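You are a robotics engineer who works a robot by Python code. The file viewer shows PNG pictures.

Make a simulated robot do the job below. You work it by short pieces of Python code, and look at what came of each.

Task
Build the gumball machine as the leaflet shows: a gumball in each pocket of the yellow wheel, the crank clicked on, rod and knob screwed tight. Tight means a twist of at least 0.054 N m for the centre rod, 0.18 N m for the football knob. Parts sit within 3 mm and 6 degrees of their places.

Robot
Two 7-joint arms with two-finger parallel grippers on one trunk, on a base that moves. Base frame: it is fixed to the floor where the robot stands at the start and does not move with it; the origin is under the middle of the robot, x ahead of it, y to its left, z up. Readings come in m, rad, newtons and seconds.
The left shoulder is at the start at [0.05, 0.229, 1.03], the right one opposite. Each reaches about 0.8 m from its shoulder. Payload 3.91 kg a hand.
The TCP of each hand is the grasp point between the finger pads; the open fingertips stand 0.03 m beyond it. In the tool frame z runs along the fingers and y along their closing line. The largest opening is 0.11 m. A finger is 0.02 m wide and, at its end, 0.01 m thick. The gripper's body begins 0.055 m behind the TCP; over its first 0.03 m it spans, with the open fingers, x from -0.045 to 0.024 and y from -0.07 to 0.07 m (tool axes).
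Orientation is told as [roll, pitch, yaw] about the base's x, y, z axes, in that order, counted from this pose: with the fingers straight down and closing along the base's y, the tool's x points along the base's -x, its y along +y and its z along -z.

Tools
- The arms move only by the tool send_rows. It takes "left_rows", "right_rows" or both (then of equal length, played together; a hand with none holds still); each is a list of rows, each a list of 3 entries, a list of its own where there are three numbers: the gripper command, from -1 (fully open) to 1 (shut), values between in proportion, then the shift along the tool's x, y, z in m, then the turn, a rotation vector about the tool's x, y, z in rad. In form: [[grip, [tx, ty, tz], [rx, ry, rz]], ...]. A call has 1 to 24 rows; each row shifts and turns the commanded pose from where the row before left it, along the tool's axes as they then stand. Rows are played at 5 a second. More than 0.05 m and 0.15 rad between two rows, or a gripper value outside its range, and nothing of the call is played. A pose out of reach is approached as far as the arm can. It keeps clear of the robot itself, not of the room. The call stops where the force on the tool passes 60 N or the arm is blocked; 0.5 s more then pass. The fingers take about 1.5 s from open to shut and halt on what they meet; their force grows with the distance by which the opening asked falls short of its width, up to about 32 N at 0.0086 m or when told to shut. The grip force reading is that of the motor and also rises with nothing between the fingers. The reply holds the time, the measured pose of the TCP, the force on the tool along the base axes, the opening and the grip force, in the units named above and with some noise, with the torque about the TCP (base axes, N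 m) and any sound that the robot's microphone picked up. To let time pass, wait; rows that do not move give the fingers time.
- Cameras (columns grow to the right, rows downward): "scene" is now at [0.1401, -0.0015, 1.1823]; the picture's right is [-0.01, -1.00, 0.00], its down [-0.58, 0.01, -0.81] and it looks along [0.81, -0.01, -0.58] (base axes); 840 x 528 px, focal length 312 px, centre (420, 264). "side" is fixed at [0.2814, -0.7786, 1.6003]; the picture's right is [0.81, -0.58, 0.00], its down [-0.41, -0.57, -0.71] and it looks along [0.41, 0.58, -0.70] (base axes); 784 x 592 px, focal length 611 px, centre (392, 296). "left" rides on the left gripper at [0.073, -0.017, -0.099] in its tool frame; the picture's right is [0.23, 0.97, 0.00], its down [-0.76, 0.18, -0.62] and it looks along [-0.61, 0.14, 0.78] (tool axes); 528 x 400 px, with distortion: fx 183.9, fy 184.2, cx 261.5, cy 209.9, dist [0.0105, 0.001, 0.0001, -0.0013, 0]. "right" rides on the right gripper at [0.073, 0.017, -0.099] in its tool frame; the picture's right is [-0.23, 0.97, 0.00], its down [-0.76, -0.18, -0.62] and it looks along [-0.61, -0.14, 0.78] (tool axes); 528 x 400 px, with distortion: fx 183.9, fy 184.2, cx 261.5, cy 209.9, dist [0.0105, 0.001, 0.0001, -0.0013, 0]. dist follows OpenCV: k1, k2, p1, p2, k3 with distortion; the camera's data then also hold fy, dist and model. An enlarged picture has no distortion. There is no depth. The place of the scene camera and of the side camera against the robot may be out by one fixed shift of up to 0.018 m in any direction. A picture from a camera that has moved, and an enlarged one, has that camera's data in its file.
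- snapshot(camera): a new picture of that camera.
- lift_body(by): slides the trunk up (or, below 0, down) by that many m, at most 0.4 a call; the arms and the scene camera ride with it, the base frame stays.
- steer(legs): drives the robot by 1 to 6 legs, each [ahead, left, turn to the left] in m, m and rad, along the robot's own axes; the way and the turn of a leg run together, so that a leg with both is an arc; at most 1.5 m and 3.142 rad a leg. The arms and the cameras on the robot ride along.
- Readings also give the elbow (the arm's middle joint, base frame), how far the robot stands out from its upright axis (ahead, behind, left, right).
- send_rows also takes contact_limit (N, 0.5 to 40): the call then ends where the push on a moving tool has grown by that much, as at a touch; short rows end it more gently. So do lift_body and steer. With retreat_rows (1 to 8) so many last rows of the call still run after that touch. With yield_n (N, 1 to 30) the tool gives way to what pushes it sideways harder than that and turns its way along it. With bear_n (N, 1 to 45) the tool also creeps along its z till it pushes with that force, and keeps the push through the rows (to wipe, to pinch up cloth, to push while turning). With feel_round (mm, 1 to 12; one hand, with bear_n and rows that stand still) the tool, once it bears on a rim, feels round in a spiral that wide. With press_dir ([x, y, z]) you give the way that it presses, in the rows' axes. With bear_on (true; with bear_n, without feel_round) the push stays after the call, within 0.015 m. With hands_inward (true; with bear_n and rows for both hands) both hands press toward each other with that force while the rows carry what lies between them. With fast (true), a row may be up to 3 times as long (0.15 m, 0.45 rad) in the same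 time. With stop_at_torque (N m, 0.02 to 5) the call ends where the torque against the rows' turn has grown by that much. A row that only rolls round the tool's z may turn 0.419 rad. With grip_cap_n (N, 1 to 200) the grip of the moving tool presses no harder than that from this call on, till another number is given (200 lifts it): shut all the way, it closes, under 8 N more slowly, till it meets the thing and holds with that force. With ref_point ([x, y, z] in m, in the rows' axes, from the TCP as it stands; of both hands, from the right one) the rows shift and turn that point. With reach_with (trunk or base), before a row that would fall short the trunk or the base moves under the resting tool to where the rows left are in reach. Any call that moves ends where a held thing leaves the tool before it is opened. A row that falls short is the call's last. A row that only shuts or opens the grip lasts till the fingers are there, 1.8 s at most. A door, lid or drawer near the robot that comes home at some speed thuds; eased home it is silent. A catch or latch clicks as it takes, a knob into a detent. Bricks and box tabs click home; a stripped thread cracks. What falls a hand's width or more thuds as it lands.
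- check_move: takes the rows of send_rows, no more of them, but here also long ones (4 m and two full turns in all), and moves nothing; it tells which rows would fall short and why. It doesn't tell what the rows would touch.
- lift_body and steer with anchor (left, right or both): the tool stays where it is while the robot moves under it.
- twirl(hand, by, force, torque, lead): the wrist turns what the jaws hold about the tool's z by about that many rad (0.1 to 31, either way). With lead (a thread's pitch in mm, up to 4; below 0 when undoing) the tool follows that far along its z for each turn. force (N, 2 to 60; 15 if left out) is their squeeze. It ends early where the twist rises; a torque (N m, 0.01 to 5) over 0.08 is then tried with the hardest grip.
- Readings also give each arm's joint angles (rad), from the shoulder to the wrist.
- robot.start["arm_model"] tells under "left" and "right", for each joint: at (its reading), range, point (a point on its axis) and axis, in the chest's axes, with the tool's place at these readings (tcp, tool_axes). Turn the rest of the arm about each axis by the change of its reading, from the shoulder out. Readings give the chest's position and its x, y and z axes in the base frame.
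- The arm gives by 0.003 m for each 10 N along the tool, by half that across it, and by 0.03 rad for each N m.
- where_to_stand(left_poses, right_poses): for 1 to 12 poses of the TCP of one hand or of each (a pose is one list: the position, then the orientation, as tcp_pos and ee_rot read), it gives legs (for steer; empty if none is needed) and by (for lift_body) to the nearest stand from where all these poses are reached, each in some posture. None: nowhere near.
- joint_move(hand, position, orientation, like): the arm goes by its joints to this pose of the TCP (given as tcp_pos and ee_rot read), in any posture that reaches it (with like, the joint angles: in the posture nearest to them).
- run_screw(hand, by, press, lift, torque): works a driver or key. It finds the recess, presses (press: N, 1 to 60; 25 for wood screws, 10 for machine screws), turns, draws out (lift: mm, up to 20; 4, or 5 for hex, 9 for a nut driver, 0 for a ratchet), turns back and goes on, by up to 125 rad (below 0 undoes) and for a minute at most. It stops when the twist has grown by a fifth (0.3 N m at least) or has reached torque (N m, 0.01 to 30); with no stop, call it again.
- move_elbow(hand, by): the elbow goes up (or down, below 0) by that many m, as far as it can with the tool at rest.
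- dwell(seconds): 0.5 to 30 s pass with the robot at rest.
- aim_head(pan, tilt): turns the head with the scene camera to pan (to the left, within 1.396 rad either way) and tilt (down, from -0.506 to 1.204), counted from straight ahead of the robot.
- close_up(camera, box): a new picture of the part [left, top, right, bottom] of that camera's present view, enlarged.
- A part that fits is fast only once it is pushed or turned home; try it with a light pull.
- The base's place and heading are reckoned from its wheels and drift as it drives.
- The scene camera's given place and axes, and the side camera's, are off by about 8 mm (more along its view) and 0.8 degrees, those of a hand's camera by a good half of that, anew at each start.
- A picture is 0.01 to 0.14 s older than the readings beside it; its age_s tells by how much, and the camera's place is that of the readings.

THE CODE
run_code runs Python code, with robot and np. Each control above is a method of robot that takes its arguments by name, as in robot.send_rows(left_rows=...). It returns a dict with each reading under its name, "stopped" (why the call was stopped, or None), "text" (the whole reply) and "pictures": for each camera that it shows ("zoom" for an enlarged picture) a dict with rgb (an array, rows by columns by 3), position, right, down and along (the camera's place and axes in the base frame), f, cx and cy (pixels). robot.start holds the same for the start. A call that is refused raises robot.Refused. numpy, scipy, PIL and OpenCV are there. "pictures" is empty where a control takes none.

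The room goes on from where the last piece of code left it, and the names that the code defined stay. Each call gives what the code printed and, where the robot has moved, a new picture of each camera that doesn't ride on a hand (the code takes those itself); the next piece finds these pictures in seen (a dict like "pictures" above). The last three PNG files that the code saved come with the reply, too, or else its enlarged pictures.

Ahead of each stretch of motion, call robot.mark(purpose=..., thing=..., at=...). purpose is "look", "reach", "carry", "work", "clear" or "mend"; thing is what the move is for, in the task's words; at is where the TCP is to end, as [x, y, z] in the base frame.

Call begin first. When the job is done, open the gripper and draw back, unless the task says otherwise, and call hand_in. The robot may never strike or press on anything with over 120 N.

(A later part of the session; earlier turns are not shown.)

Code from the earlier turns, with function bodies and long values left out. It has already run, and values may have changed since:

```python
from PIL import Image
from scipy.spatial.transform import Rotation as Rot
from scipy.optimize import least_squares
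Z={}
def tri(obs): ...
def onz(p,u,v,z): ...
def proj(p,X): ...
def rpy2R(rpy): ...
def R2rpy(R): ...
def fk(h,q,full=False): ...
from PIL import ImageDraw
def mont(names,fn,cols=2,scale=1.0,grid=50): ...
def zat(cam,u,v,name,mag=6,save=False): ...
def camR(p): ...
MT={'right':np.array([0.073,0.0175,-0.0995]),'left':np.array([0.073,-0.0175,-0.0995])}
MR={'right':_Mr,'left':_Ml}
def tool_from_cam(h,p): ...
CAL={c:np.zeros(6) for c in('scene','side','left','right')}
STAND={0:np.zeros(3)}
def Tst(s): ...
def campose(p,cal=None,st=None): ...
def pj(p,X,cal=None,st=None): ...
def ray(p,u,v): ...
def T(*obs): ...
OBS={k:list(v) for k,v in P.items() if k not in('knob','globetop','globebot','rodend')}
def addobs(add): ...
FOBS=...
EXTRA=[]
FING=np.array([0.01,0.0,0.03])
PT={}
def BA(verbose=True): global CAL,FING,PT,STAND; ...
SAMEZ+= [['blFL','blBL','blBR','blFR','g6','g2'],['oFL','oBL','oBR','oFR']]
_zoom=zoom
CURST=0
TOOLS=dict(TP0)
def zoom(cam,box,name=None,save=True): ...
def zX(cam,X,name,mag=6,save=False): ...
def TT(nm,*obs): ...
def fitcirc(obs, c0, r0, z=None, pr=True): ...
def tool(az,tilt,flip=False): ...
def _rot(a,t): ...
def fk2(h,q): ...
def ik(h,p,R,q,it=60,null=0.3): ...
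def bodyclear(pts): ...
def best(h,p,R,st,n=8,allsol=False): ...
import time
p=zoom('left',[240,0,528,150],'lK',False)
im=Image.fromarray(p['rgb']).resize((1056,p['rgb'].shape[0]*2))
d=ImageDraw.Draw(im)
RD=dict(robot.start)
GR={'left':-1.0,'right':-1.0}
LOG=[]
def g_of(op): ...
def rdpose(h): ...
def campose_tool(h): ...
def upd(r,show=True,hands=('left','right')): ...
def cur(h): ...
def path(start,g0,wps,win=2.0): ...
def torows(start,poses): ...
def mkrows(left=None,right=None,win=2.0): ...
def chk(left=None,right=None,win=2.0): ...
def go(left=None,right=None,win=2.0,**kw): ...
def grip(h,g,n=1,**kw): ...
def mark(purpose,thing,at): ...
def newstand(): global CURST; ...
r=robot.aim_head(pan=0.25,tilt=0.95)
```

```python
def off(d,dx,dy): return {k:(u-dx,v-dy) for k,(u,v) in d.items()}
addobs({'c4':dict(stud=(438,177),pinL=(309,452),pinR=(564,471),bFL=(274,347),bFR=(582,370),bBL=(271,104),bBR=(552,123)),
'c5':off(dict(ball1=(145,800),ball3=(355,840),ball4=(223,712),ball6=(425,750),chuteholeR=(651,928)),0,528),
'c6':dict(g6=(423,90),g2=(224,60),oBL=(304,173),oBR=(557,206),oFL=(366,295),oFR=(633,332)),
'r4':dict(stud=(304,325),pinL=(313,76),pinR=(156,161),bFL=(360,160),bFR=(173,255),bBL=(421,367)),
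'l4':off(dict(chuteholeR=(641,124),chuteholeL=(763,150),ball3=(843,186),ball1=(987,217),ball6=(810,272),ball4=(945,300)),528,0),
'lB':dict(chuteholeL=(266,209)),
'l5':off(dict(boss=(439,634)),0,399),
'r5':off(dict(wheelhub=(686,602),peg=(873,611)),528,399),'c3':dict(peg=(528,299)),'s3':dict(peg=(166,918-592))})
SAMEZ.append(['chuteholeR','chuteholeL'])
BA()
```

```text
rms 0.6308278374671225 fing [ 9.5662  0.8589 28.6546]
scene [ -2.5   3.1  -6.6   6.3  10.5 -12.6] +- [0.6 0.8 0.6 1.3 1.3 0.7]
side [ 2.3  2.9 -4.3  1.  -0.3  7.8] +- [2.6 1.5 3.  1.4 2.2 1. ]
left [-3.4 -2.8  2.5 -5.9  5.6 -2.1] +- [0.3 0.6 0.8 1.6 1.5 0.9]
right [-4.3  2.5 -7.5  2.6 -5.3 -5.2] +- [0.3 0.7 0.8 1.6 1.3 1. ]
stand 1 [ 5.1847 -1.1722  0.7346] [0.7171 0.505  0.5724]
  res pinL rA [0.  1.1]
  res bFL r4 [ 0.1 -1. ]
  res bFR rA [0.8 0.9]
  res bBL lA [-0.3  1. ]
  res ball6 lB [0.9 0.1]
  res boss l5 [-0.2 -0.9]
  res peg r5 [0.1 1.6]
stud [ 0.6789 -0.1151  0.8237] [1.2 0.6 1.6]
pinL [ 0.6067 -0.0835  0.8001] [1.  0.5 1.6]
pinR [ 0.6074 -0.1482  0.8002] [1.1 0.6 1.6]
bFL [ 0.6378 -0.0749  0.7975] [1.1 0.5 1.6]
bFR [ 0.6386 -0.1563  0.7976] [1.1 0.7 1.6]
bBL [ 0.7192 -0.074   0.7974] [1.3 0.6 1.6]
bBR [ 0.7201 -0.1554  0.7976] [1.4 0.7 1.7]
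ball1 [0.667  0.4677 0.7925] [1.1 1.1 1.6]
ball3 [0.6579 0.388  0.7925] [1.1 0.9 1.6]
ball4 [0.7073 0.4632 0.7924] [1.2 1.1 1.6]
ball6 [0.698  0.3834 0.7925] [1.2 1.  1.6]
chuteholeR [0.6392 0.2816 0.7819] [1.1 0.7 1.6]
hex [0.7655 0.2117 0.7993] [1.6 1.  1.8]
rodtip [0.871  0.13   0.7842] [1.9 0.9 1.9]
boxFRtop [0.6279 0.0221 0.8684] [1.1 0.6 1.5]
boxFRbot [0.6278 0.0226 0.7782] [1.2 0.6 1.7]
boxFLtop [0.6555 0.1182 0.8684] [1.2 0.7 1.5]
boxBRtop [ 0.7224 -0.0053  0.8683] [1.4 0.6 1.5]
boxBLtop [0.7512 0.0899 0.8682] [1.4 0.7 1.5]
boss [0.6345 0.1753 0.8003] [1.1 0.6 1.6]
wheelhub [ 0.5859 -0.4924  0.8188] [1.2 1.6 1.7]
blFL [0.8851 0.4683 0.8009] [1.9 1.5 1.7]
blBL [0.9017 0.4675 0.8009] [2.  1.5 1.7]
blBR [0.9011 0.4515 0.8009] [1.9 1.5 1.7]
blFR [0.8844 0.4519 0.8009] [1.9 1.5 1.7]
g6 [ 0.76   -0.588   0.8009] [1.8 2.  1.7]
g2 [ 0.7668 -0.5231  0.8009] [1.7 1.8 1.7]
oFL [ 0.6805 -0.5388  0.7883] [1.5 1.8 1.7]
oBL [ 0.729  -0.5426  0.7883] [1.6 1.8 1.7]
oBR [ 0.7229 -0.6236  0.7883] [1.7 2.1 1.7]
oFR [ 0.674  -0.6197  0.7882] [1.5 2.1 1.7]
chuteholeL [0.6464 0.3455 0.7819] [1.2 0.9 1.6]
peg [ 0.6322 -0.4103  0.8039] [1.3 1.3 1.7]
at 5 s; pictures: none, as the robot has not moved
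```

```python
NUI={}; SH=np.zeros(3)
def vid(p): return (p['cam'],)+tuple(np.round(p['position'],4))+tuple(np.round(p['along'],4))
def campose(p,cal=None,st=None,nui=None,sh=None):
    cal=cal or CAL; st=st or STAND; nui=NUI if nui is None else nui; sh=SH if sh is None else sh
    c=cal[p['cam']]
    if '_R' not in p: p['_R']=camR(p);p['_v']=vid(p)
    R=p['_R'];n=nui.get(p['_v'])
    if n is not None: c=c+n
    o=p['position']+R@c[:3];th=np.linalg.norm(c[3:])
    if th>1e-9: R=R@_rot(c[3:]/th,th)
    if p['cam']=='scene': o=o+sh
    if p['cam']!='side':
        s=st[p['stand']];A=_rot(np.array([0,0,1.]),s[2]);o=A@o+np.array([s[0],s[1],0]);R=A@R
    return o,R
NS={'scene':(0.0003,0.0007),'left':(0.0005,0.0012),'right':(0.0005,0.0012)}
TOBS=[]  # (pic,hand,key,u,v): unknown point riding with the tool
def BA(verbose=True):
    global CAL,STAND,FING,PT,NUI,SH
    keys=[k for k in OBS if len(OBS[k])>=2]; cams=list(CAL); sts=[s for s in STAND if s!=0]
    pics={a for k in keys for a,_,_ in OBS[k]}|{f[0] for f in FOBS}
    vs=sorted({vid(Z[a]) for a in pics if Z[a]['cam']!='side'})
    X0=[PT[k] if k in PT else T(*OBS[k])[0] for k in keys]
    x0=np.concatenate([CAL[c] for c in cams]+[STAND[s] for s in sts]+[FING,SH]+[NUI.get(v,np.zeros(6)) for v in vs]+X0)
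    def un(x):
        cal={c:x[6*i:6*i+6] for i,c in enumerate(cams)};n=24
        st={0:np.zeros(3)}
        for s in sts: st[s]=x[n:n+3];n+=3
        fg=x[n:n+3];sh=x[n+3:n+6];n+=6;nui={}
        for v in vs: nui[v]=x[n:n+6];n+=6
        return cal,st,fg,dict(zip(keys,x[n:].reshape(-1,3))),nui,sh
    bypic={}
    for i,k in enumerate(keys):
        for a,u,v in OBS[k]: bypic.setdefault(a,[]).append((i,u,v))
    bypic={a:(np.array([o[0] for o in L]),np.array([o[1:] for o in L],float)) for a,L in bypic.items()}
    def res(x,lab=None):
        cal,st,fg,pt,nui,sh=un(x);r=[];XP=x[-3*len(keys):].reshape(-1,3);cp={}
        def e(a,X,uv,nm):
            p=Z[a];v_=p.get('_v') or vid(p);kk=(v_,p['stand'])
            if kk not in cp: cp[kk]=campose(p,cal,st,nui,sh)
            o,R=cp[kk];D=(X-o)@R;z=D[:,2:3]
            d=(D[:,:2]/z-(uv-[p['cx'],p['cy']])/p['f'])*z
            r.append((d/np.hypot(0.00025,1.2*z/p['f'])).ravel())
            if lab is not None: lab.extend((n_,a,d_*1000) for n_,d_ in zip(nm,d))
        for a,(ii,uv) in bypic.items(): e(a,XP[ii],uv,[keys[i] for i in ii] if lab is not None else None)
        for a,h,sx,sy,op,u,v in FOBS:
            t,R=Z[a]['tools'][h];s=st[Z[a]['stand']];A=_rot(np.array([0,0,1.]),s[2])
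            e(a,(A@(t+R@np.array([sx*fg[0],sy*(op/2+fg[1]),fg[2]]))+[s[0],s[1],0])[None],np.array([[u,v]]),['f'+h])
        for g in SAMEZ:
            z=np.array([pt[k][2] for k in g]);r.append((z-z.mean())/0.0003)
        for f in EXTRA: r.append(np.atleast_1d(f(pt,cal,st)))
        for c in cams:
            s={'scene':(0.007,0.012),'side':(0.012,0.012)}.get(c,(0.004,0.007))
            r.append(cal[c][:3]/s[0]);r.append(cal[c][3:]/s[1])
        r.append(sh/0.008)
        for v in vs: r.append(nui[v]/np.repeat(NS[v[0]],3))
        for s in sts: r.append(st[s]/np.array([0.02,0.02,0.03]))
        r.append((fg-np.array([0.0096,0.0005,0.03]))/np.array([0.0005,0.0005,0.0003]))
        return np.concatenate(r)
    s=least_squares(res,x0,x_scale=0.001,loss='soft_l1',f_scale=2.0,max_nfev=15)
    CAL,STAND,FING,PT,NUI,SH=un(s.x);lab=[];r=res(s.x,lab)
    C=np.linalg.inv(s.jac.T@s.jac);sd_=un(np.sqrt(np.diag(C)))
    print('rms',np.sqrt(np.mean(r**2)).round(3),'fing',FING*1000,'shift',SH*1000)
    for c in cams: print(c,(CAL[c]*1000).round(1),'+-',(sd_[0][c]*1000).round(1))
    for s_ in sts: print('stand',s_,(STAND[s_]*1000).round(1),(sd_[1][s_]*1000).round(1))
    for v in vs:
        if np.abs(NUI[v]/np.repeat(NS[v[0]],3)).max()>1.3: print('  nui',v[0],np.array(v[1:4]),(NUI[v]*1000).round(1))
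    for nm,a,d in lab:
        if np.linalg.norm(d)>0.9: print('  res',nm,a,d.round(1))
    for k in (keys if verbose is True else verbose or []): print(k,PT[k],(sd_[3][k]*1000).round(1))
EXTRA.append(lambda pt,c,s:np.array([np.linalg.norm(pt['oFL']-pt['oFR'])-0.08,np.linalg.norm(pt['oBL']-pt['oBR'])-0.08,np.linalg.norm(pt['g2']-pt['g6'])-0.064,np.linalg.norm(pt['pinL']-pt['pinR'])-0.064,np.linalg.norm(pt['chuteholeL']-pt['chuteholeR'])-0.064,np.linalg.norm(pt['ball1']-pt['ball3'])-0.08,np.linalg.norm(pt['ball4']-pt['ball6'])-0.08])/0.0002)
t0=time.time();BA(['stud','pinL','pinR','bFL','bFR','bBL','bBR','chuteholeL','chuteholeR','boxFRbot','rodtip','peg']);print(time.time()-t0)
```

```text
rms 0.449 fing [ 9.5277  0.6669 29.9851] shift [-1.7294  3.9236 -9.3423]
scene [  1.2  -4.3  -9.4   6.4  10.1 -10.7] +- [5.3 2.7 2.8 2.3 1.4 1.1]
side [-7.   4.   7.3  2.3  1.8 10.2] +- [2.9 1.3 2.3 1.5 2.5 1.4]
left [-2.8 -3.4  3.7 -4.7 -0.4  1. ] +- [0.5 0.6 0.7 2.5 1.8 1.5]
right [-4.4  1.8 -5.9  6.  -2.2 -3.9] +- [0.5 0.6 0.7 2.7 1.6 1.5]
stand 1 [ 0.4 -0.4 -0.6] [1.  0.8 1. ]
  res ball6 lB [1.1 0. ]
  res peg r5 [-0.3  1.2]
  res fright cF [-0.3 -0.9]
stud [ 0.6727 -0.1131  0.8265] [1.1 0.5 1.1]
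pinL [ 0.6014 -0.0816  0.8032] [1.  0.5 1.1]
pinR [ 0.602  -0.1456  0.8033] [1.  0.5 1.1]
bFL [ 0.6322 -0.0733  0.8006] [1.  0.5 1.1]
bFR [ 0.6327 -0.1536  0.8007] [1.1 0.6 1.1]
bBL [ 0.7125 -0.0725  0.8005] [1.2 0.6 1.2]
bBR [ 0.7132 -0.153   0.8007] [1.2 0.7 1.2]
chuteholeL [0.6425 0.3429 0.7845] [1.1 0.8 1.1]
chuteholeR [0.6352 0.2793 0.7845] [1.  0.7 1.1]
boxFRbot [0.6228 0.0231 0.7813] [1.1 0.6 1.3]
rodtip [0.8636 0.129  0.7871] [1.6 1.  1.6]
peg [ 0.6257 -0.4043  0.8067] [1.3 1.  1.1]
5.929279804229736
at 5 s; pictures: none, as the robot has not moved
```

```python
ZT=0.7808
hc=(PT['chuteholeL']+PT['chuteholeR'])/2;dv=PT['chuteholeL']-PT['chuteholeR'];yaw=np.degrees(np.arctan2(-dv[0],dv[1]));print(hc,yaw)
def ex(az): return np.array([np.cos(np.radians(az)),np.sin(np.radians(az)),0])
UP=np.array([0,0,1.])
gp=hc+0.016*ex(yaw);gp[2]=ZT+0.0425
mark('reach','chute',gp)
L=[dict(p=gp+UP*0.11,R=tool(yaw,0),g=g_of(0.06)),dict(p=gp+UP*0.045,v=0.03)]
Rr=[dict(p=[0.65,-0.30,1.14],R=tool(-10,0),g=g_of(0.04),v=0.03)]
c=chk(left=L,right=Rr)
if 'every row' in c['text']:
    r=go(left=L,right=Rr)
    print(r['chest position'])
    zX('left',hc+0.016*ex(yaw),'l6',2.2);zX('scene',gp-UP*0.005,'c7',5);mont(['l6','c7'],'a.png',cols=1)
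```

```text
[0.6389 0.3111 0.7845] -6.55915455199144
10 rows: every row is in reach
10 rows
t 7.5 stopped: None | left joints allow a turn about the tool's z of: [3.665, -2.269] | right joints allow a turn about the tool's z of: [5.411, -0.873]
  left W [0.6549 0.3083 0.8659] rd [0.6551, 0.3098, 0.8679] [-0.005, -0.001, -0.116] F [-0.1, -0.4, 0.4] T [0.03, 0.03, 0.01] op 0.0603 0.1 
     q [0.024, 1.609, -0.241, 2.152, 1.487, -1.367, 0.641] elb [0.426, 0.4974, 1.1213]
  right W [ 0.6493 -0.2995  1.1402] rd [0.6494, -0.2984, 1.1381] [0.003, 0.003, -0.178] F [0.6, 1.3, 0.6] T [-0.01, 0.0, 0.0] op 0.0405 0.1 
     q [2.135, 0.778, -1.62, 1.693, -1.114, 1.859, -2.162] elb [0.4397, -0.4897, 1.2357]
[0.2677, -0.0226, 1.1118]
a.png ['l6', 'c7'] cell 840 528
at 8 s; pictures: scene, side, a.png
```

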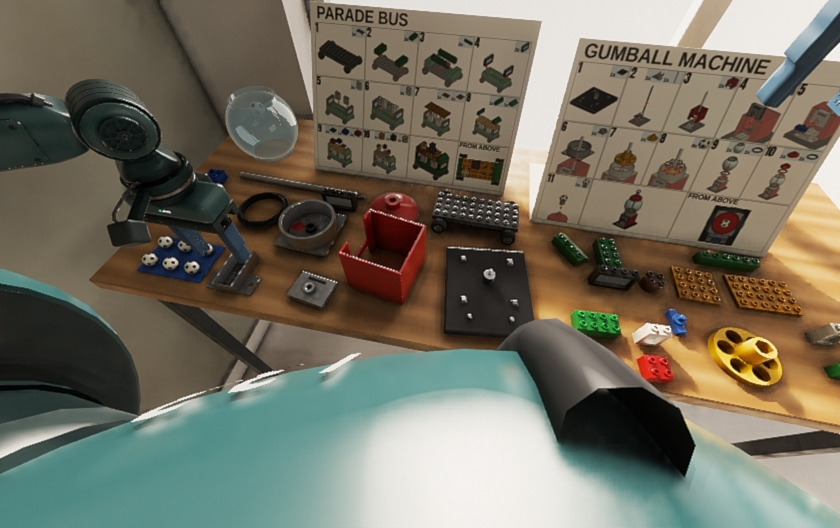

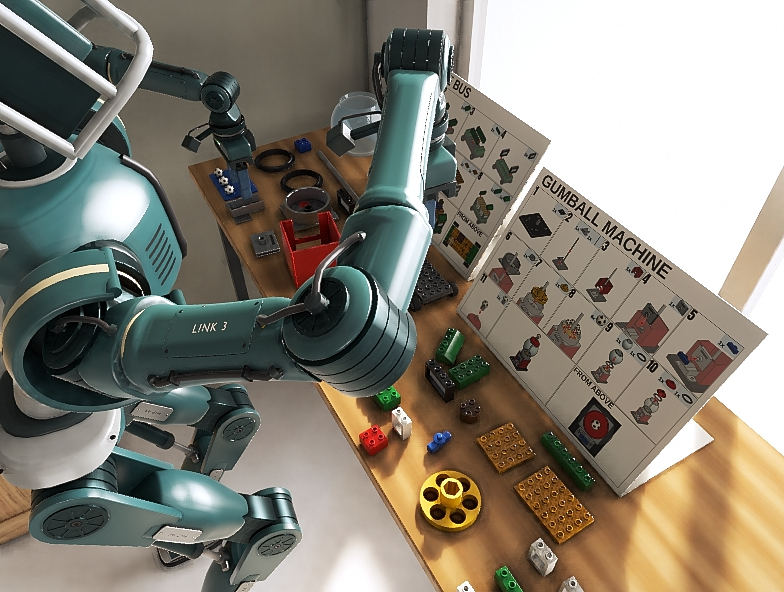

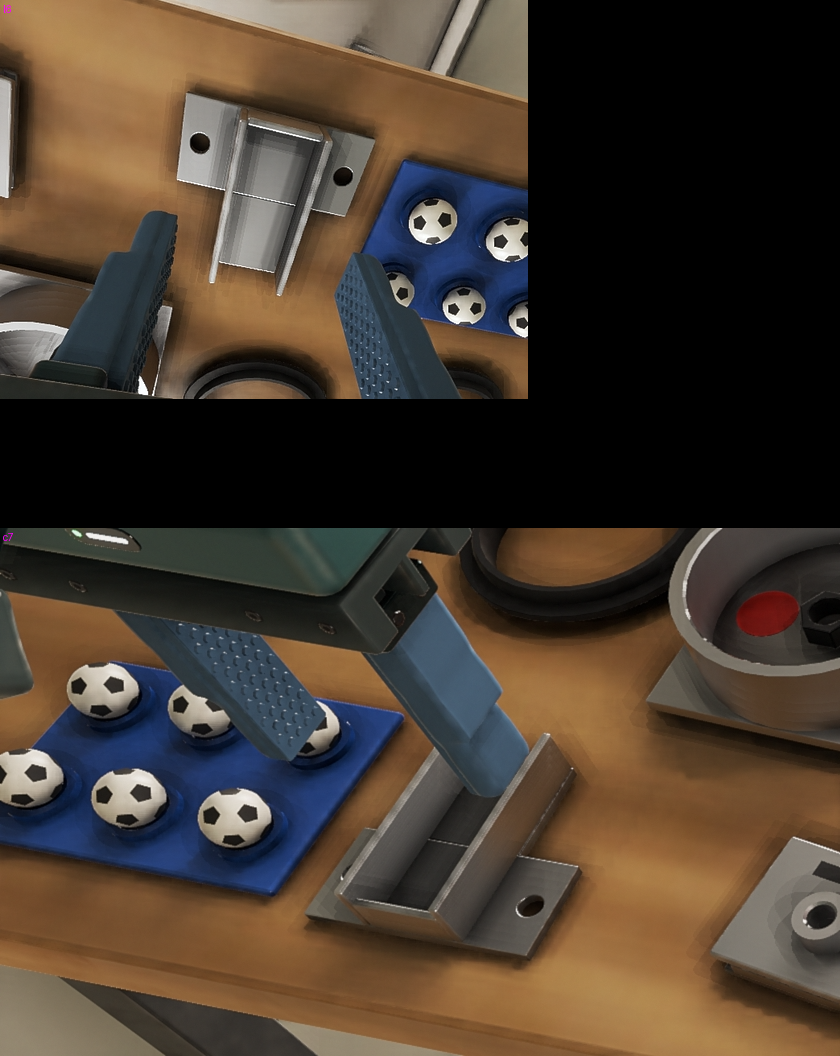

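```python
print(r['pictures'].keys())
def fkpose(h,r):
    q=np.array(r[h+'_joint angles']);t,R,_,_=fk2(h,q);C=np.array(r['chest axes']).T
    return np.array(r['chest position'])+C@t,C@R
for h in('left','right'):
    print(h,'rd',rdpose(h)[0],RD[h+'_ee_rot'])
    if h in r['pictures']: a,b=tool_from_cam(h,r['pictures'][h]);print(' reply cam',a,R2rpy(b))
    print(' TOOLS',TOOLS[h][0],R2rpy(TOOLS[h][1]))
    a,b=campose_tool(h);print(' now',a,R2rpy(b))
    a,b=fkpose(h,r);print(' fk',a,R2rpy(b))
print(onz(Z['l6'],200,143,0.7845),onz(Z['l6'],343,176,0.7845),PT['chuteholeR'],PT['chuteholeL'])
print(onz(Z['c7'],530,906-528,0.7845))
```

```text
dict_keys([])
left rd [0.6551 0.3098 0.8679] [-0.005, -0.001, -0.116]
 TOOLS [0.6544 0.3091 0.8659] [-0.0058 -0.0011 -0.1147]
 now [0.6544 0.3091 0.8659] [-0.0058 -0.0011 -0.1147]
 fk [0.6547 0.3088 0.8674] [-0.0044  0.0012 -0.1149]
right rd [ 0.6494 -0.2984  1.1381] [0.003, 0.003, -0.178]
 TOOLS [ 0.6491 -0.2986  1.1402] [ 0.0021  0.0038 -0.1775]
 now [ 0.6491 -0.2986  1.1402] [ 0.0021  0.0038 -0.1775]
 fk [ 0.6501 -0.2984  1.1402] [ 0.0026  0.0037 -0.1781]
[0.6338 0.2799 0.7845] [0.6405 0.3425 0.7845] [0.6352 0.2793 0.7845] [0.6425 0.3429 0.7845]
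[0.635  0.2794 0.7845]
at 8 s; pictures: none, as the robot has not moved
```

```python
print(Z['c4']['position'],Z['c4']['along'],Z['c7']['position'],Z['c7']['along'])
LOG2=[]
def fuse(L):
    return np.mean([a for a,b in L],0),Rot.from_matrix([b for a,b in L]).mean().as_matrix()
def upd(r,show=True,hands=('left','right')):
    RD.update({k:v for k,v in r.items() if k not in('pictures',)})
    for h in('left','right'):
        L=[rdpose(h),campose_tool(h),fkpose(h,RD)];TOOLS[h]=fuse(L);LOG2.append((h,RD['time_s'],L,RD['chest position']))
    if show:
        skip=('_tcp_pos','_ee_rot','_wrist','_opening','_grip_force','_joint','_elbow','trunk travel','robot x','stands out','chest ','head pan','time_s','joints allow')
        e_=[l for l in r['text'].split('\n') if not any(s in l.split(':')[0] for s in skip)]
        print('t',r.get('time_s'),'stopped:',r['stopped'],'|',' | '.join(e_))
        for h in hands:
            sp=np.std([a for a,b in [x for x in LOG2[-2:] if x[0]==h][0][2]],0)*1000
            print(' ',h,cur(h)[0],np.degrees(R2rpy(cur(h)[1])).round(1),'sd',sp.round(1),'F',r[h+'_wrist_force'],'T',r[h+'_wrist_torque'],'op',r[h+'_opening'],r[h+'_grip_force'],'q',np.round(r[h+'_joint angles'],2),'elb',np.round(r[h+'_elbow'],2))
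    return r
def fixpic(p):
    p['stand']=CURST;p['tools']=dict(TOOLS)
    if p['cam'] in('left','right'):
        t,R=TOOLS[p['cam']];C=R@MR[p['cam']];p['position']=t+R@MT[p['cam']];p['right'],p['down'],p['along']=C.T
    p.pop('_R',None);p.pop('_v',None);return p
def zoom(cam,box,name=None,save=True): return fixpic(_zoom(cam,box,name,save))
upd(r,False)
for h in TOOLS: print(h,cur(h)[0])
gp2=gp+np.array([-0.0003,0,0])
r=go(left=[dict(p=gp2,R=tool(yaw,0),g=g_of(0.05),v=0.02)])
r=grip('left',1.0,grip_cap_n=20)
zX('left',hc+0.016*ex(yaw),'l7',2.5);zX('scene',gp-UP*0.02,'c8',6);mont(['l7','c8'],'a.png',cols=1)
```

```text
[ 0.385  -0.0199  1.2291] [ 0.5793  0.0462 -0.8138] [ 0.3849 -0.02    1.2302] [ 0.5793  0.0462 -0.8138]
left [0.6553 0.3084 0.8671]
right [ 0.6497 -0.2993  1.1395]
5 rows
t 8.8 stopped: None | 
  left [0.6548 0.3105 0.8256] [ 0.2  0.  -6.7] sd [0.3 0.8 0.7] F [0.4, -0.3, 0.4] T [-0.01, 0.0, 0.0] op 0.0506 0.1 q [-0.01  1.49 -0.28  2.12  1.35 -1.37  0.64] elb [0.43 0.5  1.08]
t 10.0 stopped: None | left_mean force: [0.31, -0.02, 0.2] | right_mean force: [0.18, -0.07, 0.01]
  left [0.655  0.3106 0.8255] [ 0.2  0.  -6.6] sd [0.2 0.7 0.5] F [-0.3, 0.2, -0.3] T [0.01, -0.02, -0.01] op 0.0355 18.1 q [-0.01  1.49 -0.28  2.12  1.35 -1.37  0.64] elb [0.43 0.5  1.08]
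a.png ['l7', 'c8'] cell 840 528
at 10 s; pictures: scene, side, a.png
```

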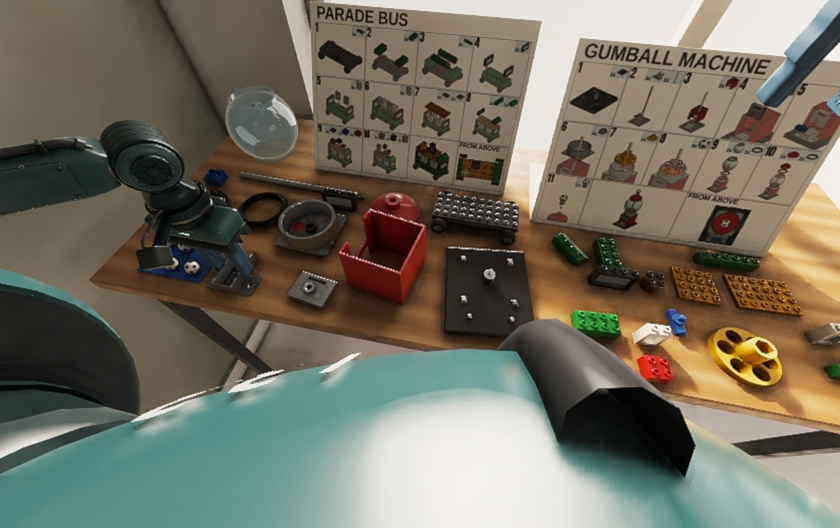

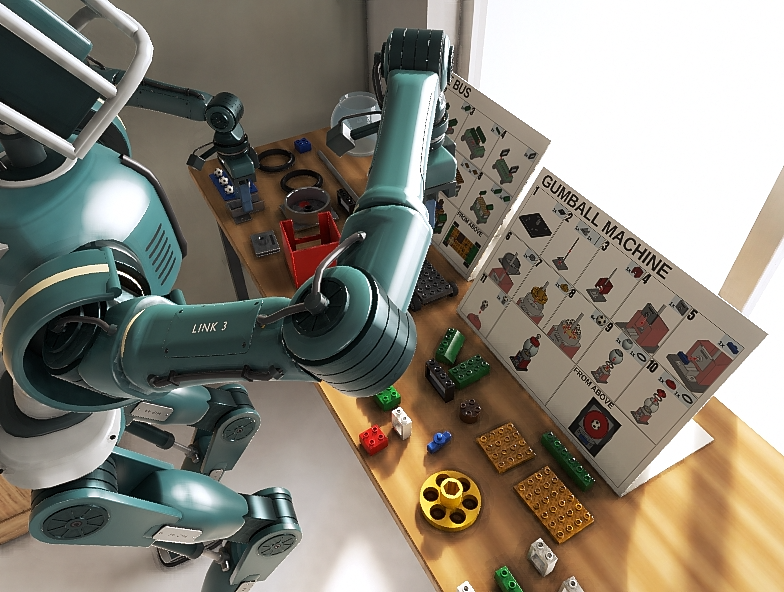

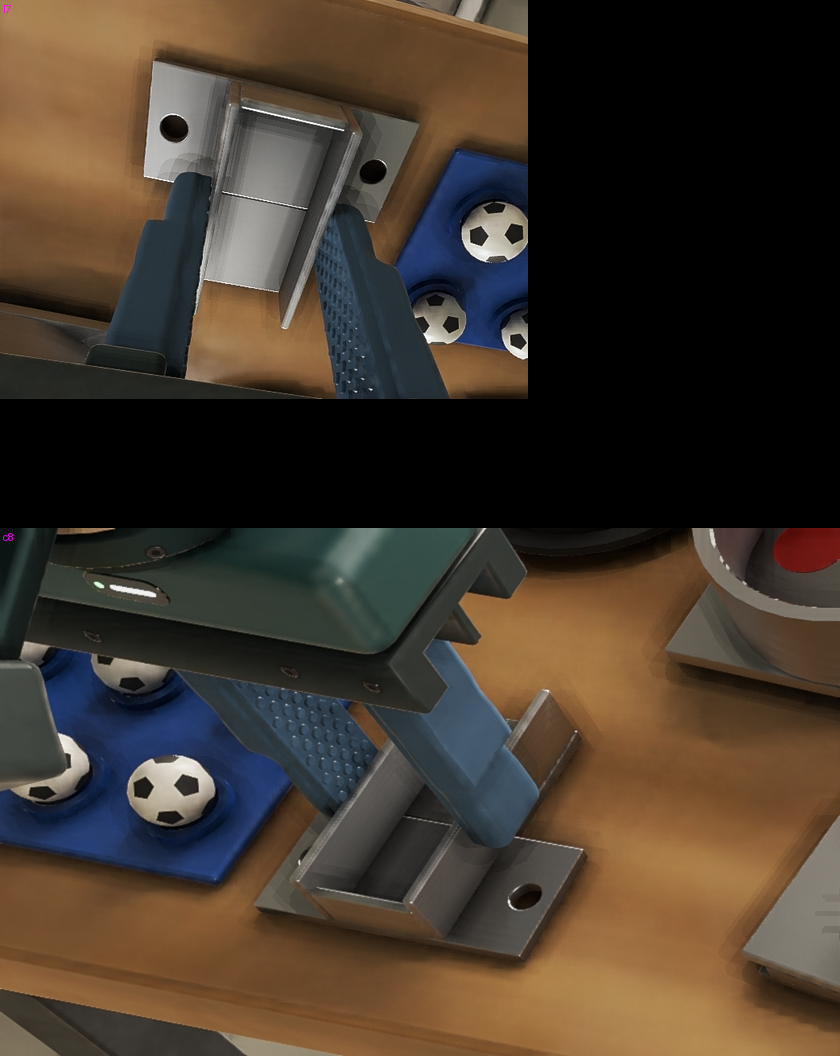

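```python
CMD={}
def start_of(h):
    m=cur(h)
    if h in CMD:
        c=CMD[h]
        if np.linalg.norm(c[0]-m[0])<0.004: return fuse([c,c,m])
    return m
def mkrows(left=None,right=None,win=2.0):
    rows={};ends={}
    for h,w in(('left',left),('right',right)):
        if w: s=start_of(h);P_=path(s,GR[h],w,win);rows[h]=torows(s,P_);ends[h]=P_[-1][:2]
    n=max(len(r) for r in rows.values())
    for h in rows: rows[h]+= [[rows[h][-1][0],[0,0,0],[0,0,0]]]*(n-len(rows[h]))
    mkrows.ends=ends
    return rows,n
def go(left=None,right=None,win=2.0,check=True,tail=0,**kw):
    rows,n=mkrows(left,right,win)
    if tail:
        for h in rows: rows[h]+=[[rows[h][-1][0],[0,0,0],[0,0,0]]]*tail
        n+=tail
    k=int(np.ceil(n/24));m=int(np.ceil(n/k))
    for i in range(k):
        part={h+'_rows':v[i*m:(i+1)*m] for h,v in rows.items()}
        if check:
            c=robot.check_move(**part)
            if 'every row is in reach' not in c['text']:
                if i: upd(r);CMD.clear()
                raise Exception('part %d/%d: '%(i+1,k)+c['text'])
        r=robot.send_rows(**part,**kw)
        for h in rows: GR[h]=part[h+'_rows'][-1][0]
        if r['stopped'] or i==k-1: break
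    for h in rows:
        if r['stopped'] or any(x in kw for x in('bear_n','yield_n')): CMD.pop(h,None)
        else: CMD[h]=mkrows.ends[h]
    print(n,'rows',end=' ');return upd(r,hands=tuple(rows))
def rel(h,d,**kw):
    s=start_of(h);return dict(p=s[0]+np.array(d,float),R=s[1],**kw)
def totool(h,X): p,R=cur(h);return R.T@(np.array(X)-p)
def fromtool(h,x): p,R=cur(h);return p+R@np.array(x)
def Rz(a): return Rot.from_euler('z',a,degrees=True).as_matrix()
hR=onz(Z['l7'],174,128,0.7845);hL=onz(Z['l7'],373,172,0.7845);print(hR,hL,np.linalg.norm(hL-hR),onz(Z['c8'],525,896-528,0.7845))
tR,tL=totool('left',hR),totool('left',hL);print(tR,tL)
Rg=cur('left')[1];dv=hL-hR;ych=np.degrees(np.arctan2(-dv[0],dv[1]))
dv=(PT['bFL']+PT['bBL']-PT['bFR']-PT['bBR']+PT['pinL']-PT['pinR']);YAW=np.degrees(np.arctan2(-dv[0],dv[1]));print(ych,YAW)
Rp=Rz(YAW-ych)@Rg;pc=(PT['pinL']+PT['pinR'])/2;ZB=0.7928
pp=np.array([pc[0],pc[1],ZB+0.0037])-Rp@((tR+tL)/2);print(pp)
mark('carry','chute',pp)
p0=cur('left')[0]
r=go(left=[dict(p=p0+UP*0.075,v=0.03),dict(p=[0.59,0.16,0.945],R=Rp),dict(p=[0.585,-0.03,0.945]),dict(p=pp+UP*0.09),dict(p=pp+UP*0.022,v=0.025)],tail=1)
zX('left',pc,'l8',2.5);zX('scene',pc+[0.02,0,0.01],'c9',6);mont(['l8','c9'],'a.png',cols=1)
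```

```text
[0.6342 0.2806 0.7845] [0.6416 0.3437 0.7845] 0.06346281363204972 [0.6352 0.2797 0.7845]
[ 0.0172 -0.0324  0.0408] [0.0172 0.0311 0.0411]
-6.648202348836035 0.4518893786323324
[ 0.6189 -0.113   0.8375]
19 rows t 14.1 stopped: None | 
  left [ 0.6201 -0.1156  0.8586] [ 0.  -0.   0.7] sd [0.2 0.7 0.8] F [0.1, 0.2, -0.3] T [0.02, 0.01, 0.06] op 0.0355 18.0 q [ 1.37  0.19 -1.56  1.79  1.37 -1.59  1.78] elb [0.66 0.18 1.05]
a.png ['l8', 'c9'] cell 840 528
at 14 s; pictures: scene, side, a.png
```

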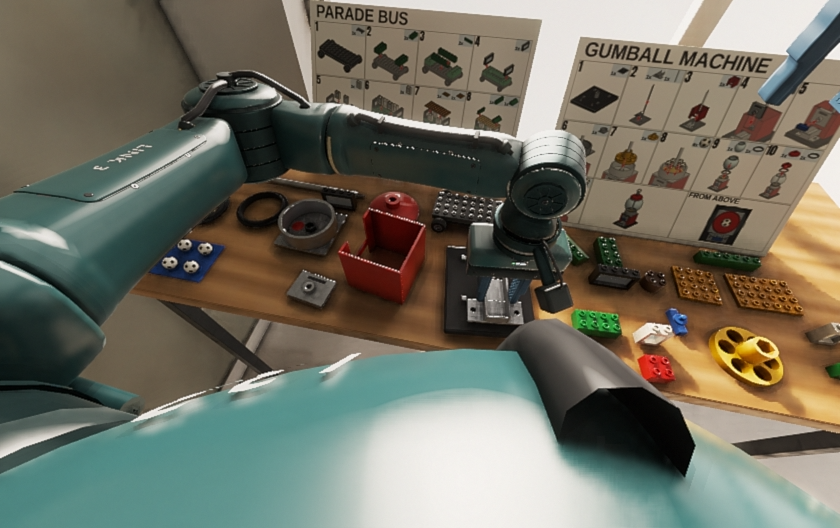

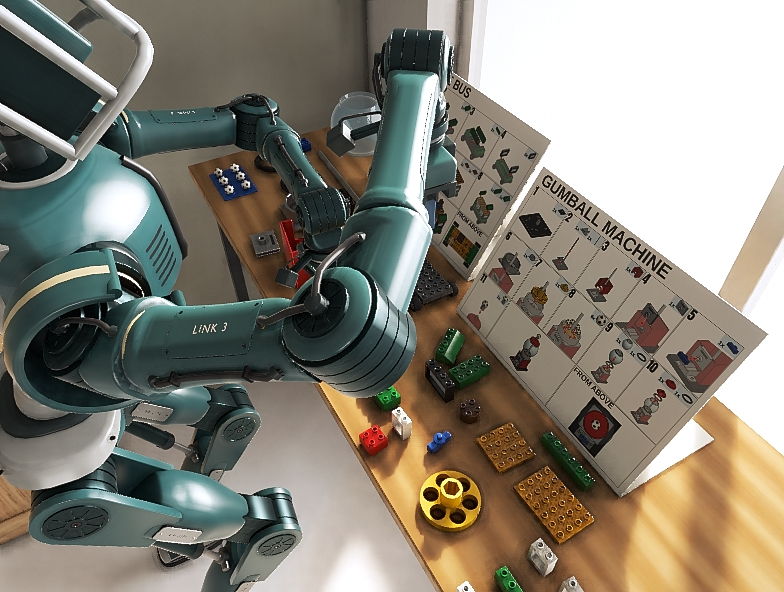

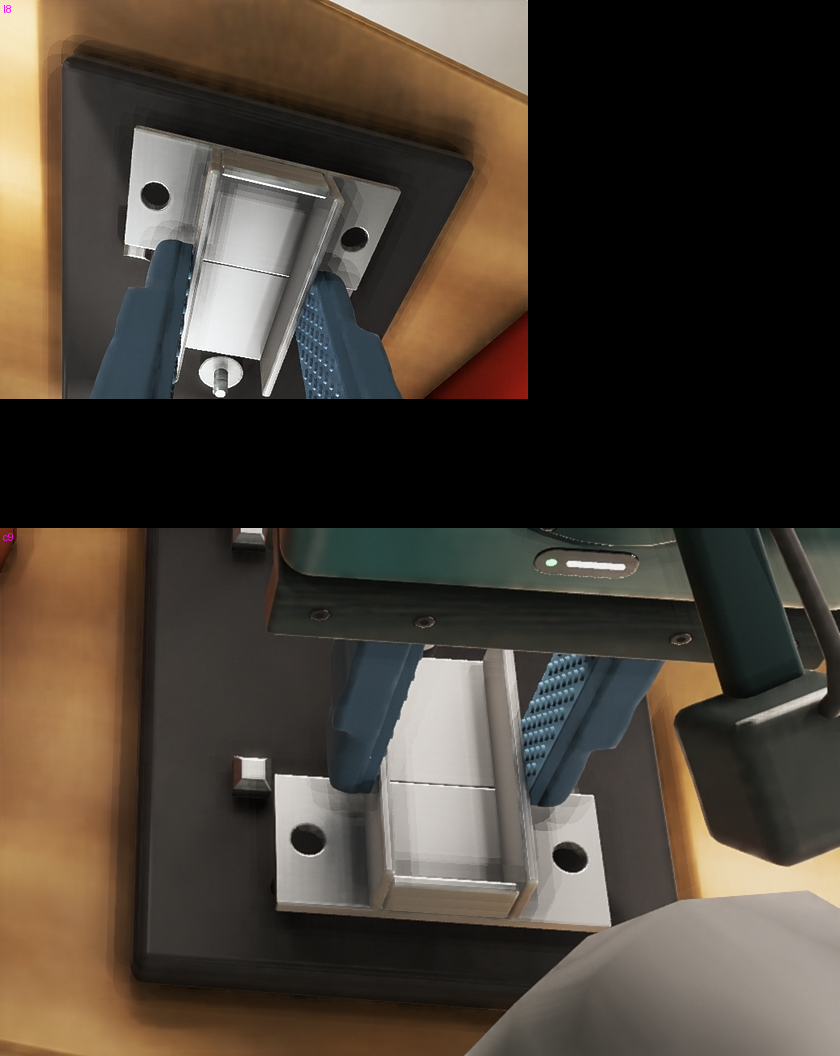

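```python
zh=fromtool('left',(tR+tL)/2)[2]
print('holes by pose',fromtool('left',tL),fromtool('left',tR))
print('holes by scene',onz(Z['c9'],308,839-528,zh),onz(Z['c9'],570,857-528,zh))
print('bFL by scene',onz(Z['c9'],253,769-528,0.8006),PT['bFL'])
print('stud by hand',onz(Z['l8'],219.5,393.5,PT['stud'][2]),PT['stud'],'post',onz(Z['l8'],221,372,0.8135))
print('pins',PT['pinL'],PT['pinR'])
for x in LOG2[-2:]: print(x[0],[a for a,b in x[2]],x[3])
```

```text
holes by pose [ 0.6026 -0.0847  0.8176] [ 0.6033 -0.1482  0.8177]
holes by scene [ 0.6035 -0.0844  0.8176] [ 0.6043 -0.1485  0.8176]
bFL by scene [ 0.632  -0.0732  0.8006] [ 0.6322 -0.0733  0.8006]
stud by hand [ 0.6712 -0.1134  0.8265] [ 0.6727 -0.1131  0.8265] post [ 0.6717 -0.1131  0.8135]
pins [ 0.6014 -0.0816  0.8032] [ 0.602  -0.1456  0.8033]
left [array([ 0.6201, -0.1158,  0.8597]), array([ 0.6197, -0.1142,  0.8585]), array([ 0.6197, -0.1146,  0.8577])] [0.2671, -0.0218, 1.1083]
right [array([ 0.6495, -0.2984,  1.1378]), array([ 0.6492, -0.2986,  1.1399]), array([ 0.6498, -0.2979,  1.1381])] [0.2671, -0.0218, 1.1083]
at 14 s; pictures: none, as the robot has not moved
```

```python
r=go(left=[rel('left',[-0.002,0.0028,-0.007],v=0.005),rel('left',[-0.002,0.0028,-0.024],v=0.005)],win=1,contact_limit=5)
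print('hole z',fromtool('left',(tR+tL)/2))
zX('left',pc,'l9',2.5);zX('scene',pc+[0.02,0,0.0],'c10',6);mont(['l9','c10'],'a.png',cols=1)
```

```text
6 rows t 15.9 stopped: stopped in row 6 (left hand): the force on the tool changed by as much as was asked; the commanded pose now lies on the row's line, as far along as the tool got | stopped in row 6 (left hand): the force on the tool changed by as much as was asked; the commanded pose now lies on the row's line, as far along as the tool got
  left [ 0.6183 -0.1121  0.8393] [ 0.1 -0.   0.6] sd [0.5 0.4 0.4] F [-1.1, -0.5, 0.4] T [0.05, -0.02, 0.0] op 0.0355 18.0 q [ 1.34  0.2  -1.6   1.79  1.34 -1.55  1.78] elb [0.66 0.19 1.04]
hole z [ 0.6012 -0.1128  0.7983]
a.png ['l9', 'c10'] cell 840 528
at 16 s; pictures: scene, side, a.png
```

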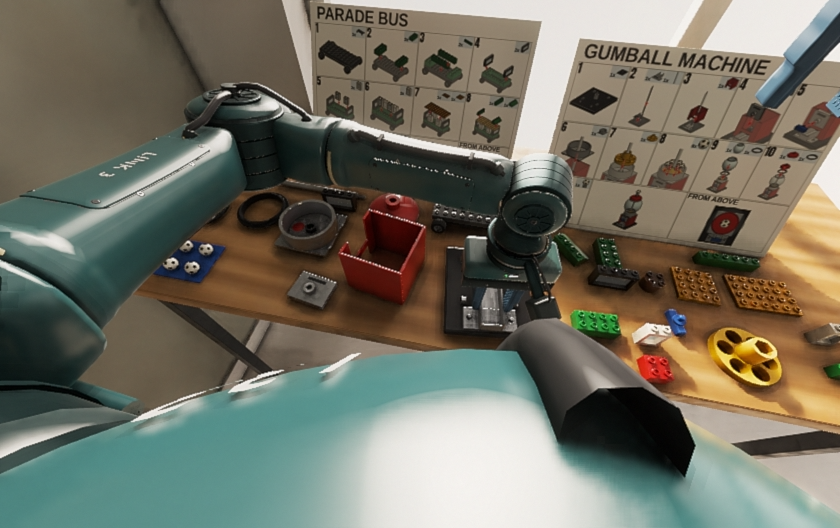

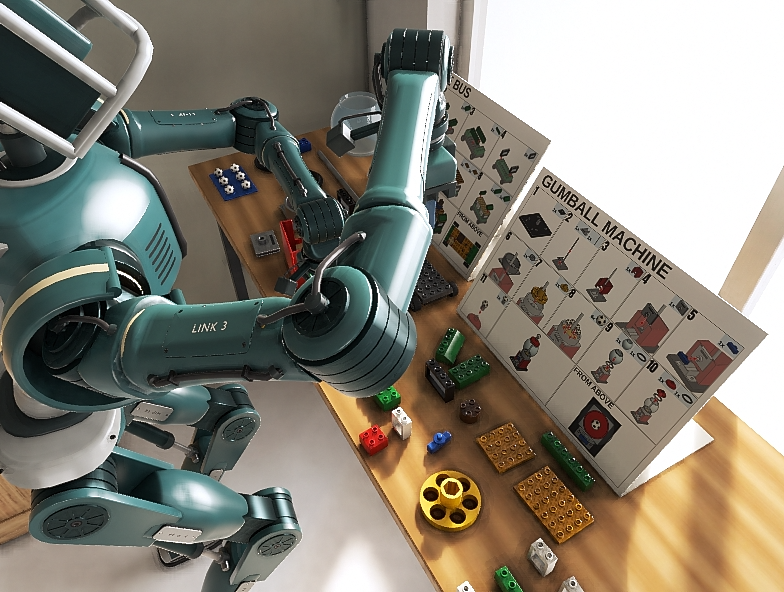

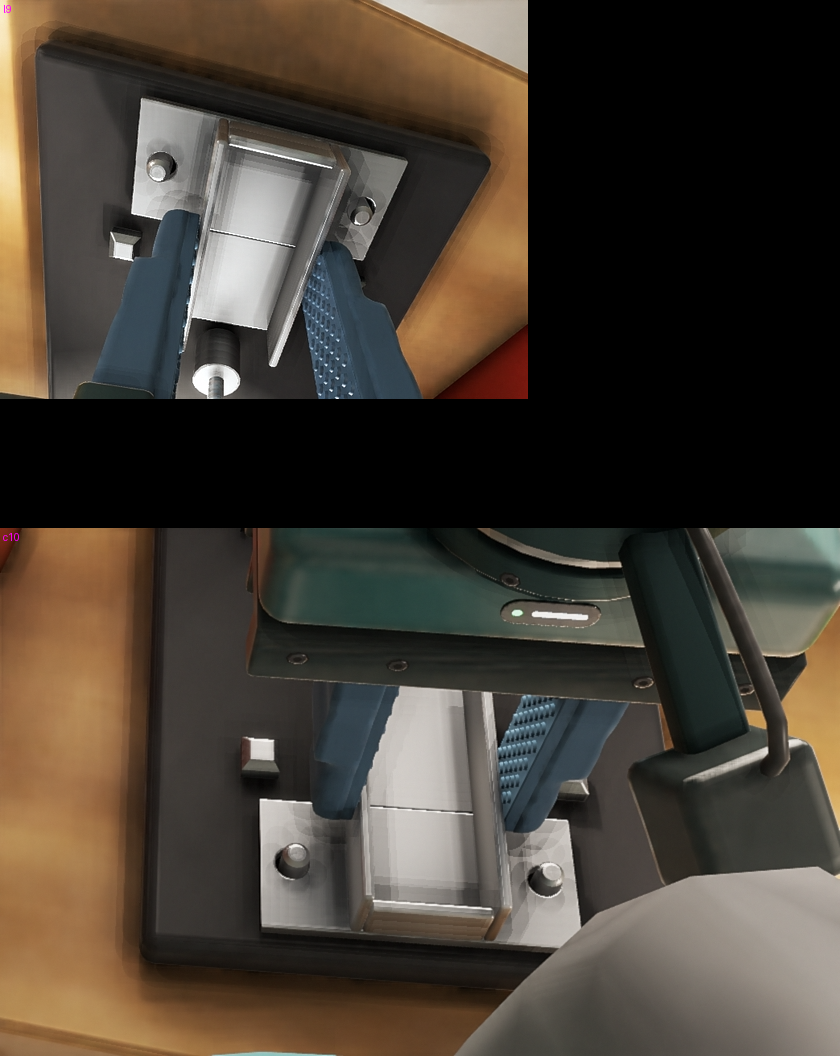

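```python
e1,_=T(('cA',557,73),('sA',722,128));e2,_=T(('cE',239,478),('sE',91,487));RE=(e1+e2)/2;RT=PT['rodtip'].copy();print(RE,RT,np.linalg.norm(RE-RT))
ra=np.degrees(np.arctan2(*(RE-RT)[[1,0]]));print(ra)
rc=RE-0.13*ex(ra);rc[2]=ZT+0.007
Rr_=tool(ra,15,True)
# grasp centre on the tool axis; lowest finger corner 2 mm over the table
s15,c15=np.sin(np.radians(15)),np.cos(np.radians(15))
dz=0.03-(0.007-0.002-0.01*s15)/c15
gp=rc-Rr_[:,2]*dz;print(dz,gp)
mark('clear','chute',cur('left')[0]+UP*0.09)
r=grip('left',g_of(0.05))
mark('reach','centre rod',gp)
p0=cur('left')[0]
r=go(left=[dict(p=p0+UP*0.085,v=0.035),dict(p=[0.70,0.05,0.96],R=tool(-35,0),g=g_of(0.034)),dict(p=gp+UP*0.10+[-0.01,-0.01,0],R=Rr_),dict(p=gp+UP*0.03,v=0.025)],tail=1)
zX('left',rc,'l10',1.5);zX('scene',rc,'c11',3.5);mont(['l10','c11'],'a.png',cols=1)
```

```text
[0.9073 0.4123 0.7863] [0.8636 0.129  0.7871] 0.28660874096514377
81.22398608388929
0.02750311102226081 [0.8864 0.2768 0.8144]
t 16.5 stopped: None | left_mean force: [0.17, -0.49, 0.49] | right_mean force: [0.07, 0.1, 0.24]
  left [ 0.6184 -0.112   0.8393] [ 0.1 -0.   0.6] sd [0.5 0.4 0.4] F [-0.3, -0.4, 0.4] T [0.03, 0.02, -0.01] op 0.0502 0.0 q [ 1.34  0.2  -1.6   1.79  1.34 -1.55  1.78] elb [0.66 0.19 1.04]
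22 rows t 21.0 stopped: None | 
  left [0.8861 0.277  0.8447] [ -0.3  15.3 -98.7] sd [0.3 0.3 0.9] F [-0.7, -0.6, -0.3] T [-0.01, -0.01, -0.02] op 0.0342 0.0 q [ 1.4   0.8  -1.55  1.17  1.26 -1.54 -1.16] elb [0.61 0.36 1.07]
a.png ['l10', 'c11'] cell 840 528
at 21 s; pictures: scene, side, a.png
```

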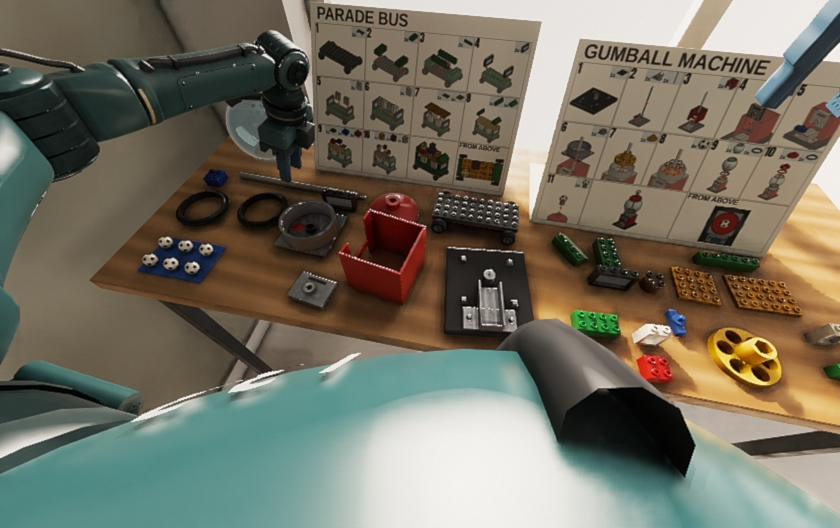

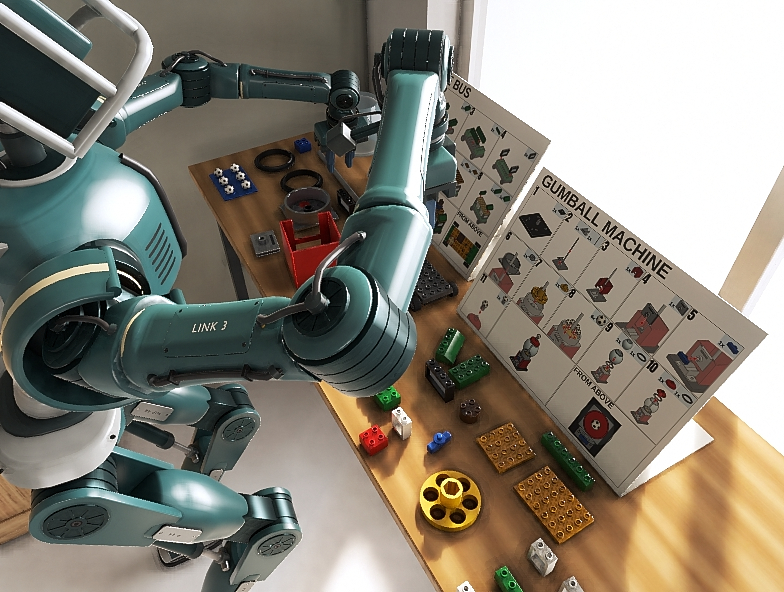

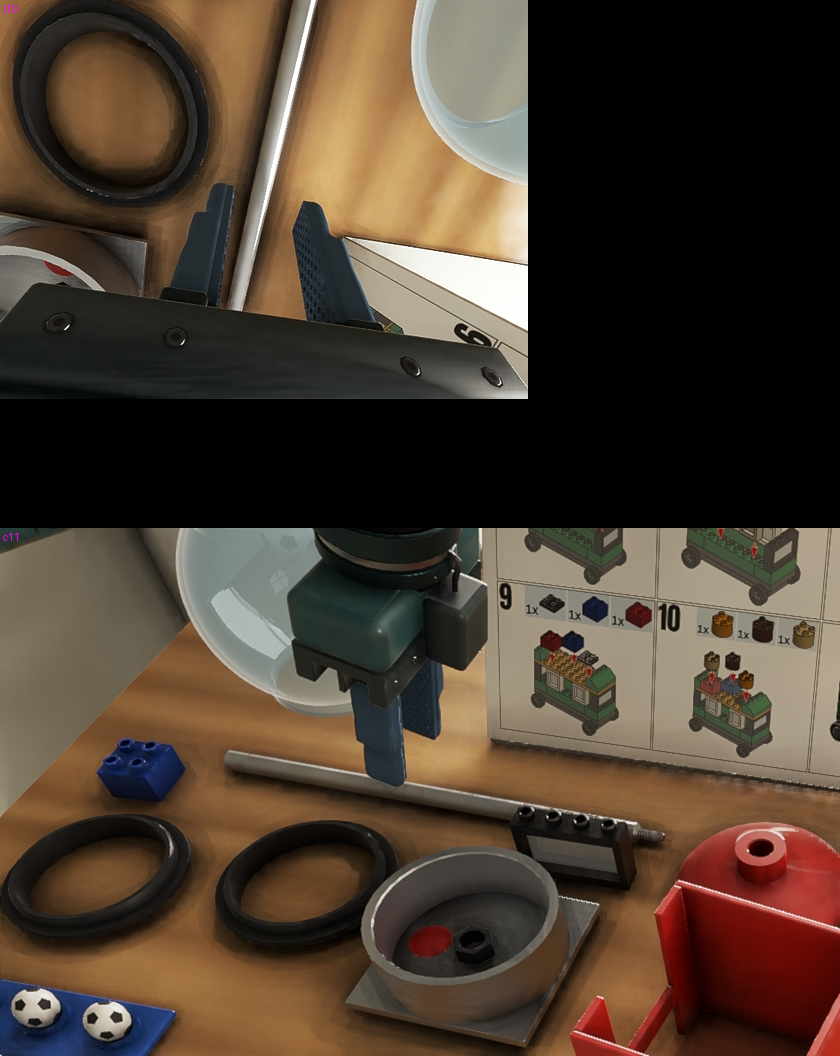

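```python
for v,(u1,u2) in {2:(292,319),150:(260,282),300:(229,246)}.items():
    a,b=onz(Z['l10'],u1,v,0.7875),onz(Z['l10'],u2,v,0.7875);c=(a+b)/2;n=ex(ra-90);print(c,(b-a)@n,(c-rc)@n)
print(onz(Z['c11'],228,761-528,0.7875),onz(Z['c11'],665,836-528,0.7875))
off_=np.mean([((onz(Z['l10'],u,v,0.7875))-rc)@ex(ra-90) for u,v in[(305.5,2),(271,150),(237.5,300)]]);print(off_)
d=gp+ex(ra-90)*np.clip(off_,-0.002,0.002)-cur('left')[0]
r=go(left=[rel('left',d,v=0.012,g=g_of(0.03))],win=1.5,tail=1)
print('low corner z',min(fromtool('left',[s*0.01,0,0.03])[2] for s in(-1,1)))
r=grip('left',1.0,grip_cap_n=200)
zX('left',rc,'l11',1.0);zX('scene',rc,'c12',5);mont(['l11','c12'],'a.png',cols=1)
```

```text
[0.9011 0.3803 0.7875] 0.012689124770380002 -0.0012492342322517637
[0.8904 0.3122 0.7875] 0.012383983819140437 -0.0014056476753966252
[0.8753 0.2087 0.7875] 0.01197667476583904 -0.0006104173219825632
[0.9045 0.4112 0.7875] [0.8636 0.1284 0.7875]
-0.001101398814175544
6 rows t 22.3 stopped: None | 
  left [0.8848 0.2772 0.8142] [ -0.2  15.2 -98.9] sd [0.8 0.4 0.5] F [-0.2, 0.0, 0.0] T [0.02, 0.02, 0.0] op 0.0303 0.0 q [ 1.36  0.79 -1.6   1.14  1.26 -1.46 -1.15] elb [0.62 0.36 1.06]
low corner z 0.7826334148845795
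t 23.1 stopped: None | left_mean force: [-0.07, -0.06, 0.28] | right_mean force: [-0.16, 0.06, 0.08]
  left [0.8849 0.2772 0.8143] [ -0.2  15.3 -98.9] sd [0.8 0.4 0.5] F [0.9, 0.0, 0.4] T [0.0, -0.03, 0.0] op 0.011 31.9 q [ 1.36  0.79 -1.6   1.14  1.26 -1.46 -1.15] elb [0.62 0.36 1.06]
a.png ['l11', 'c12'] cell 840 528
at 23 s; pictures: scene, side, a.png
```

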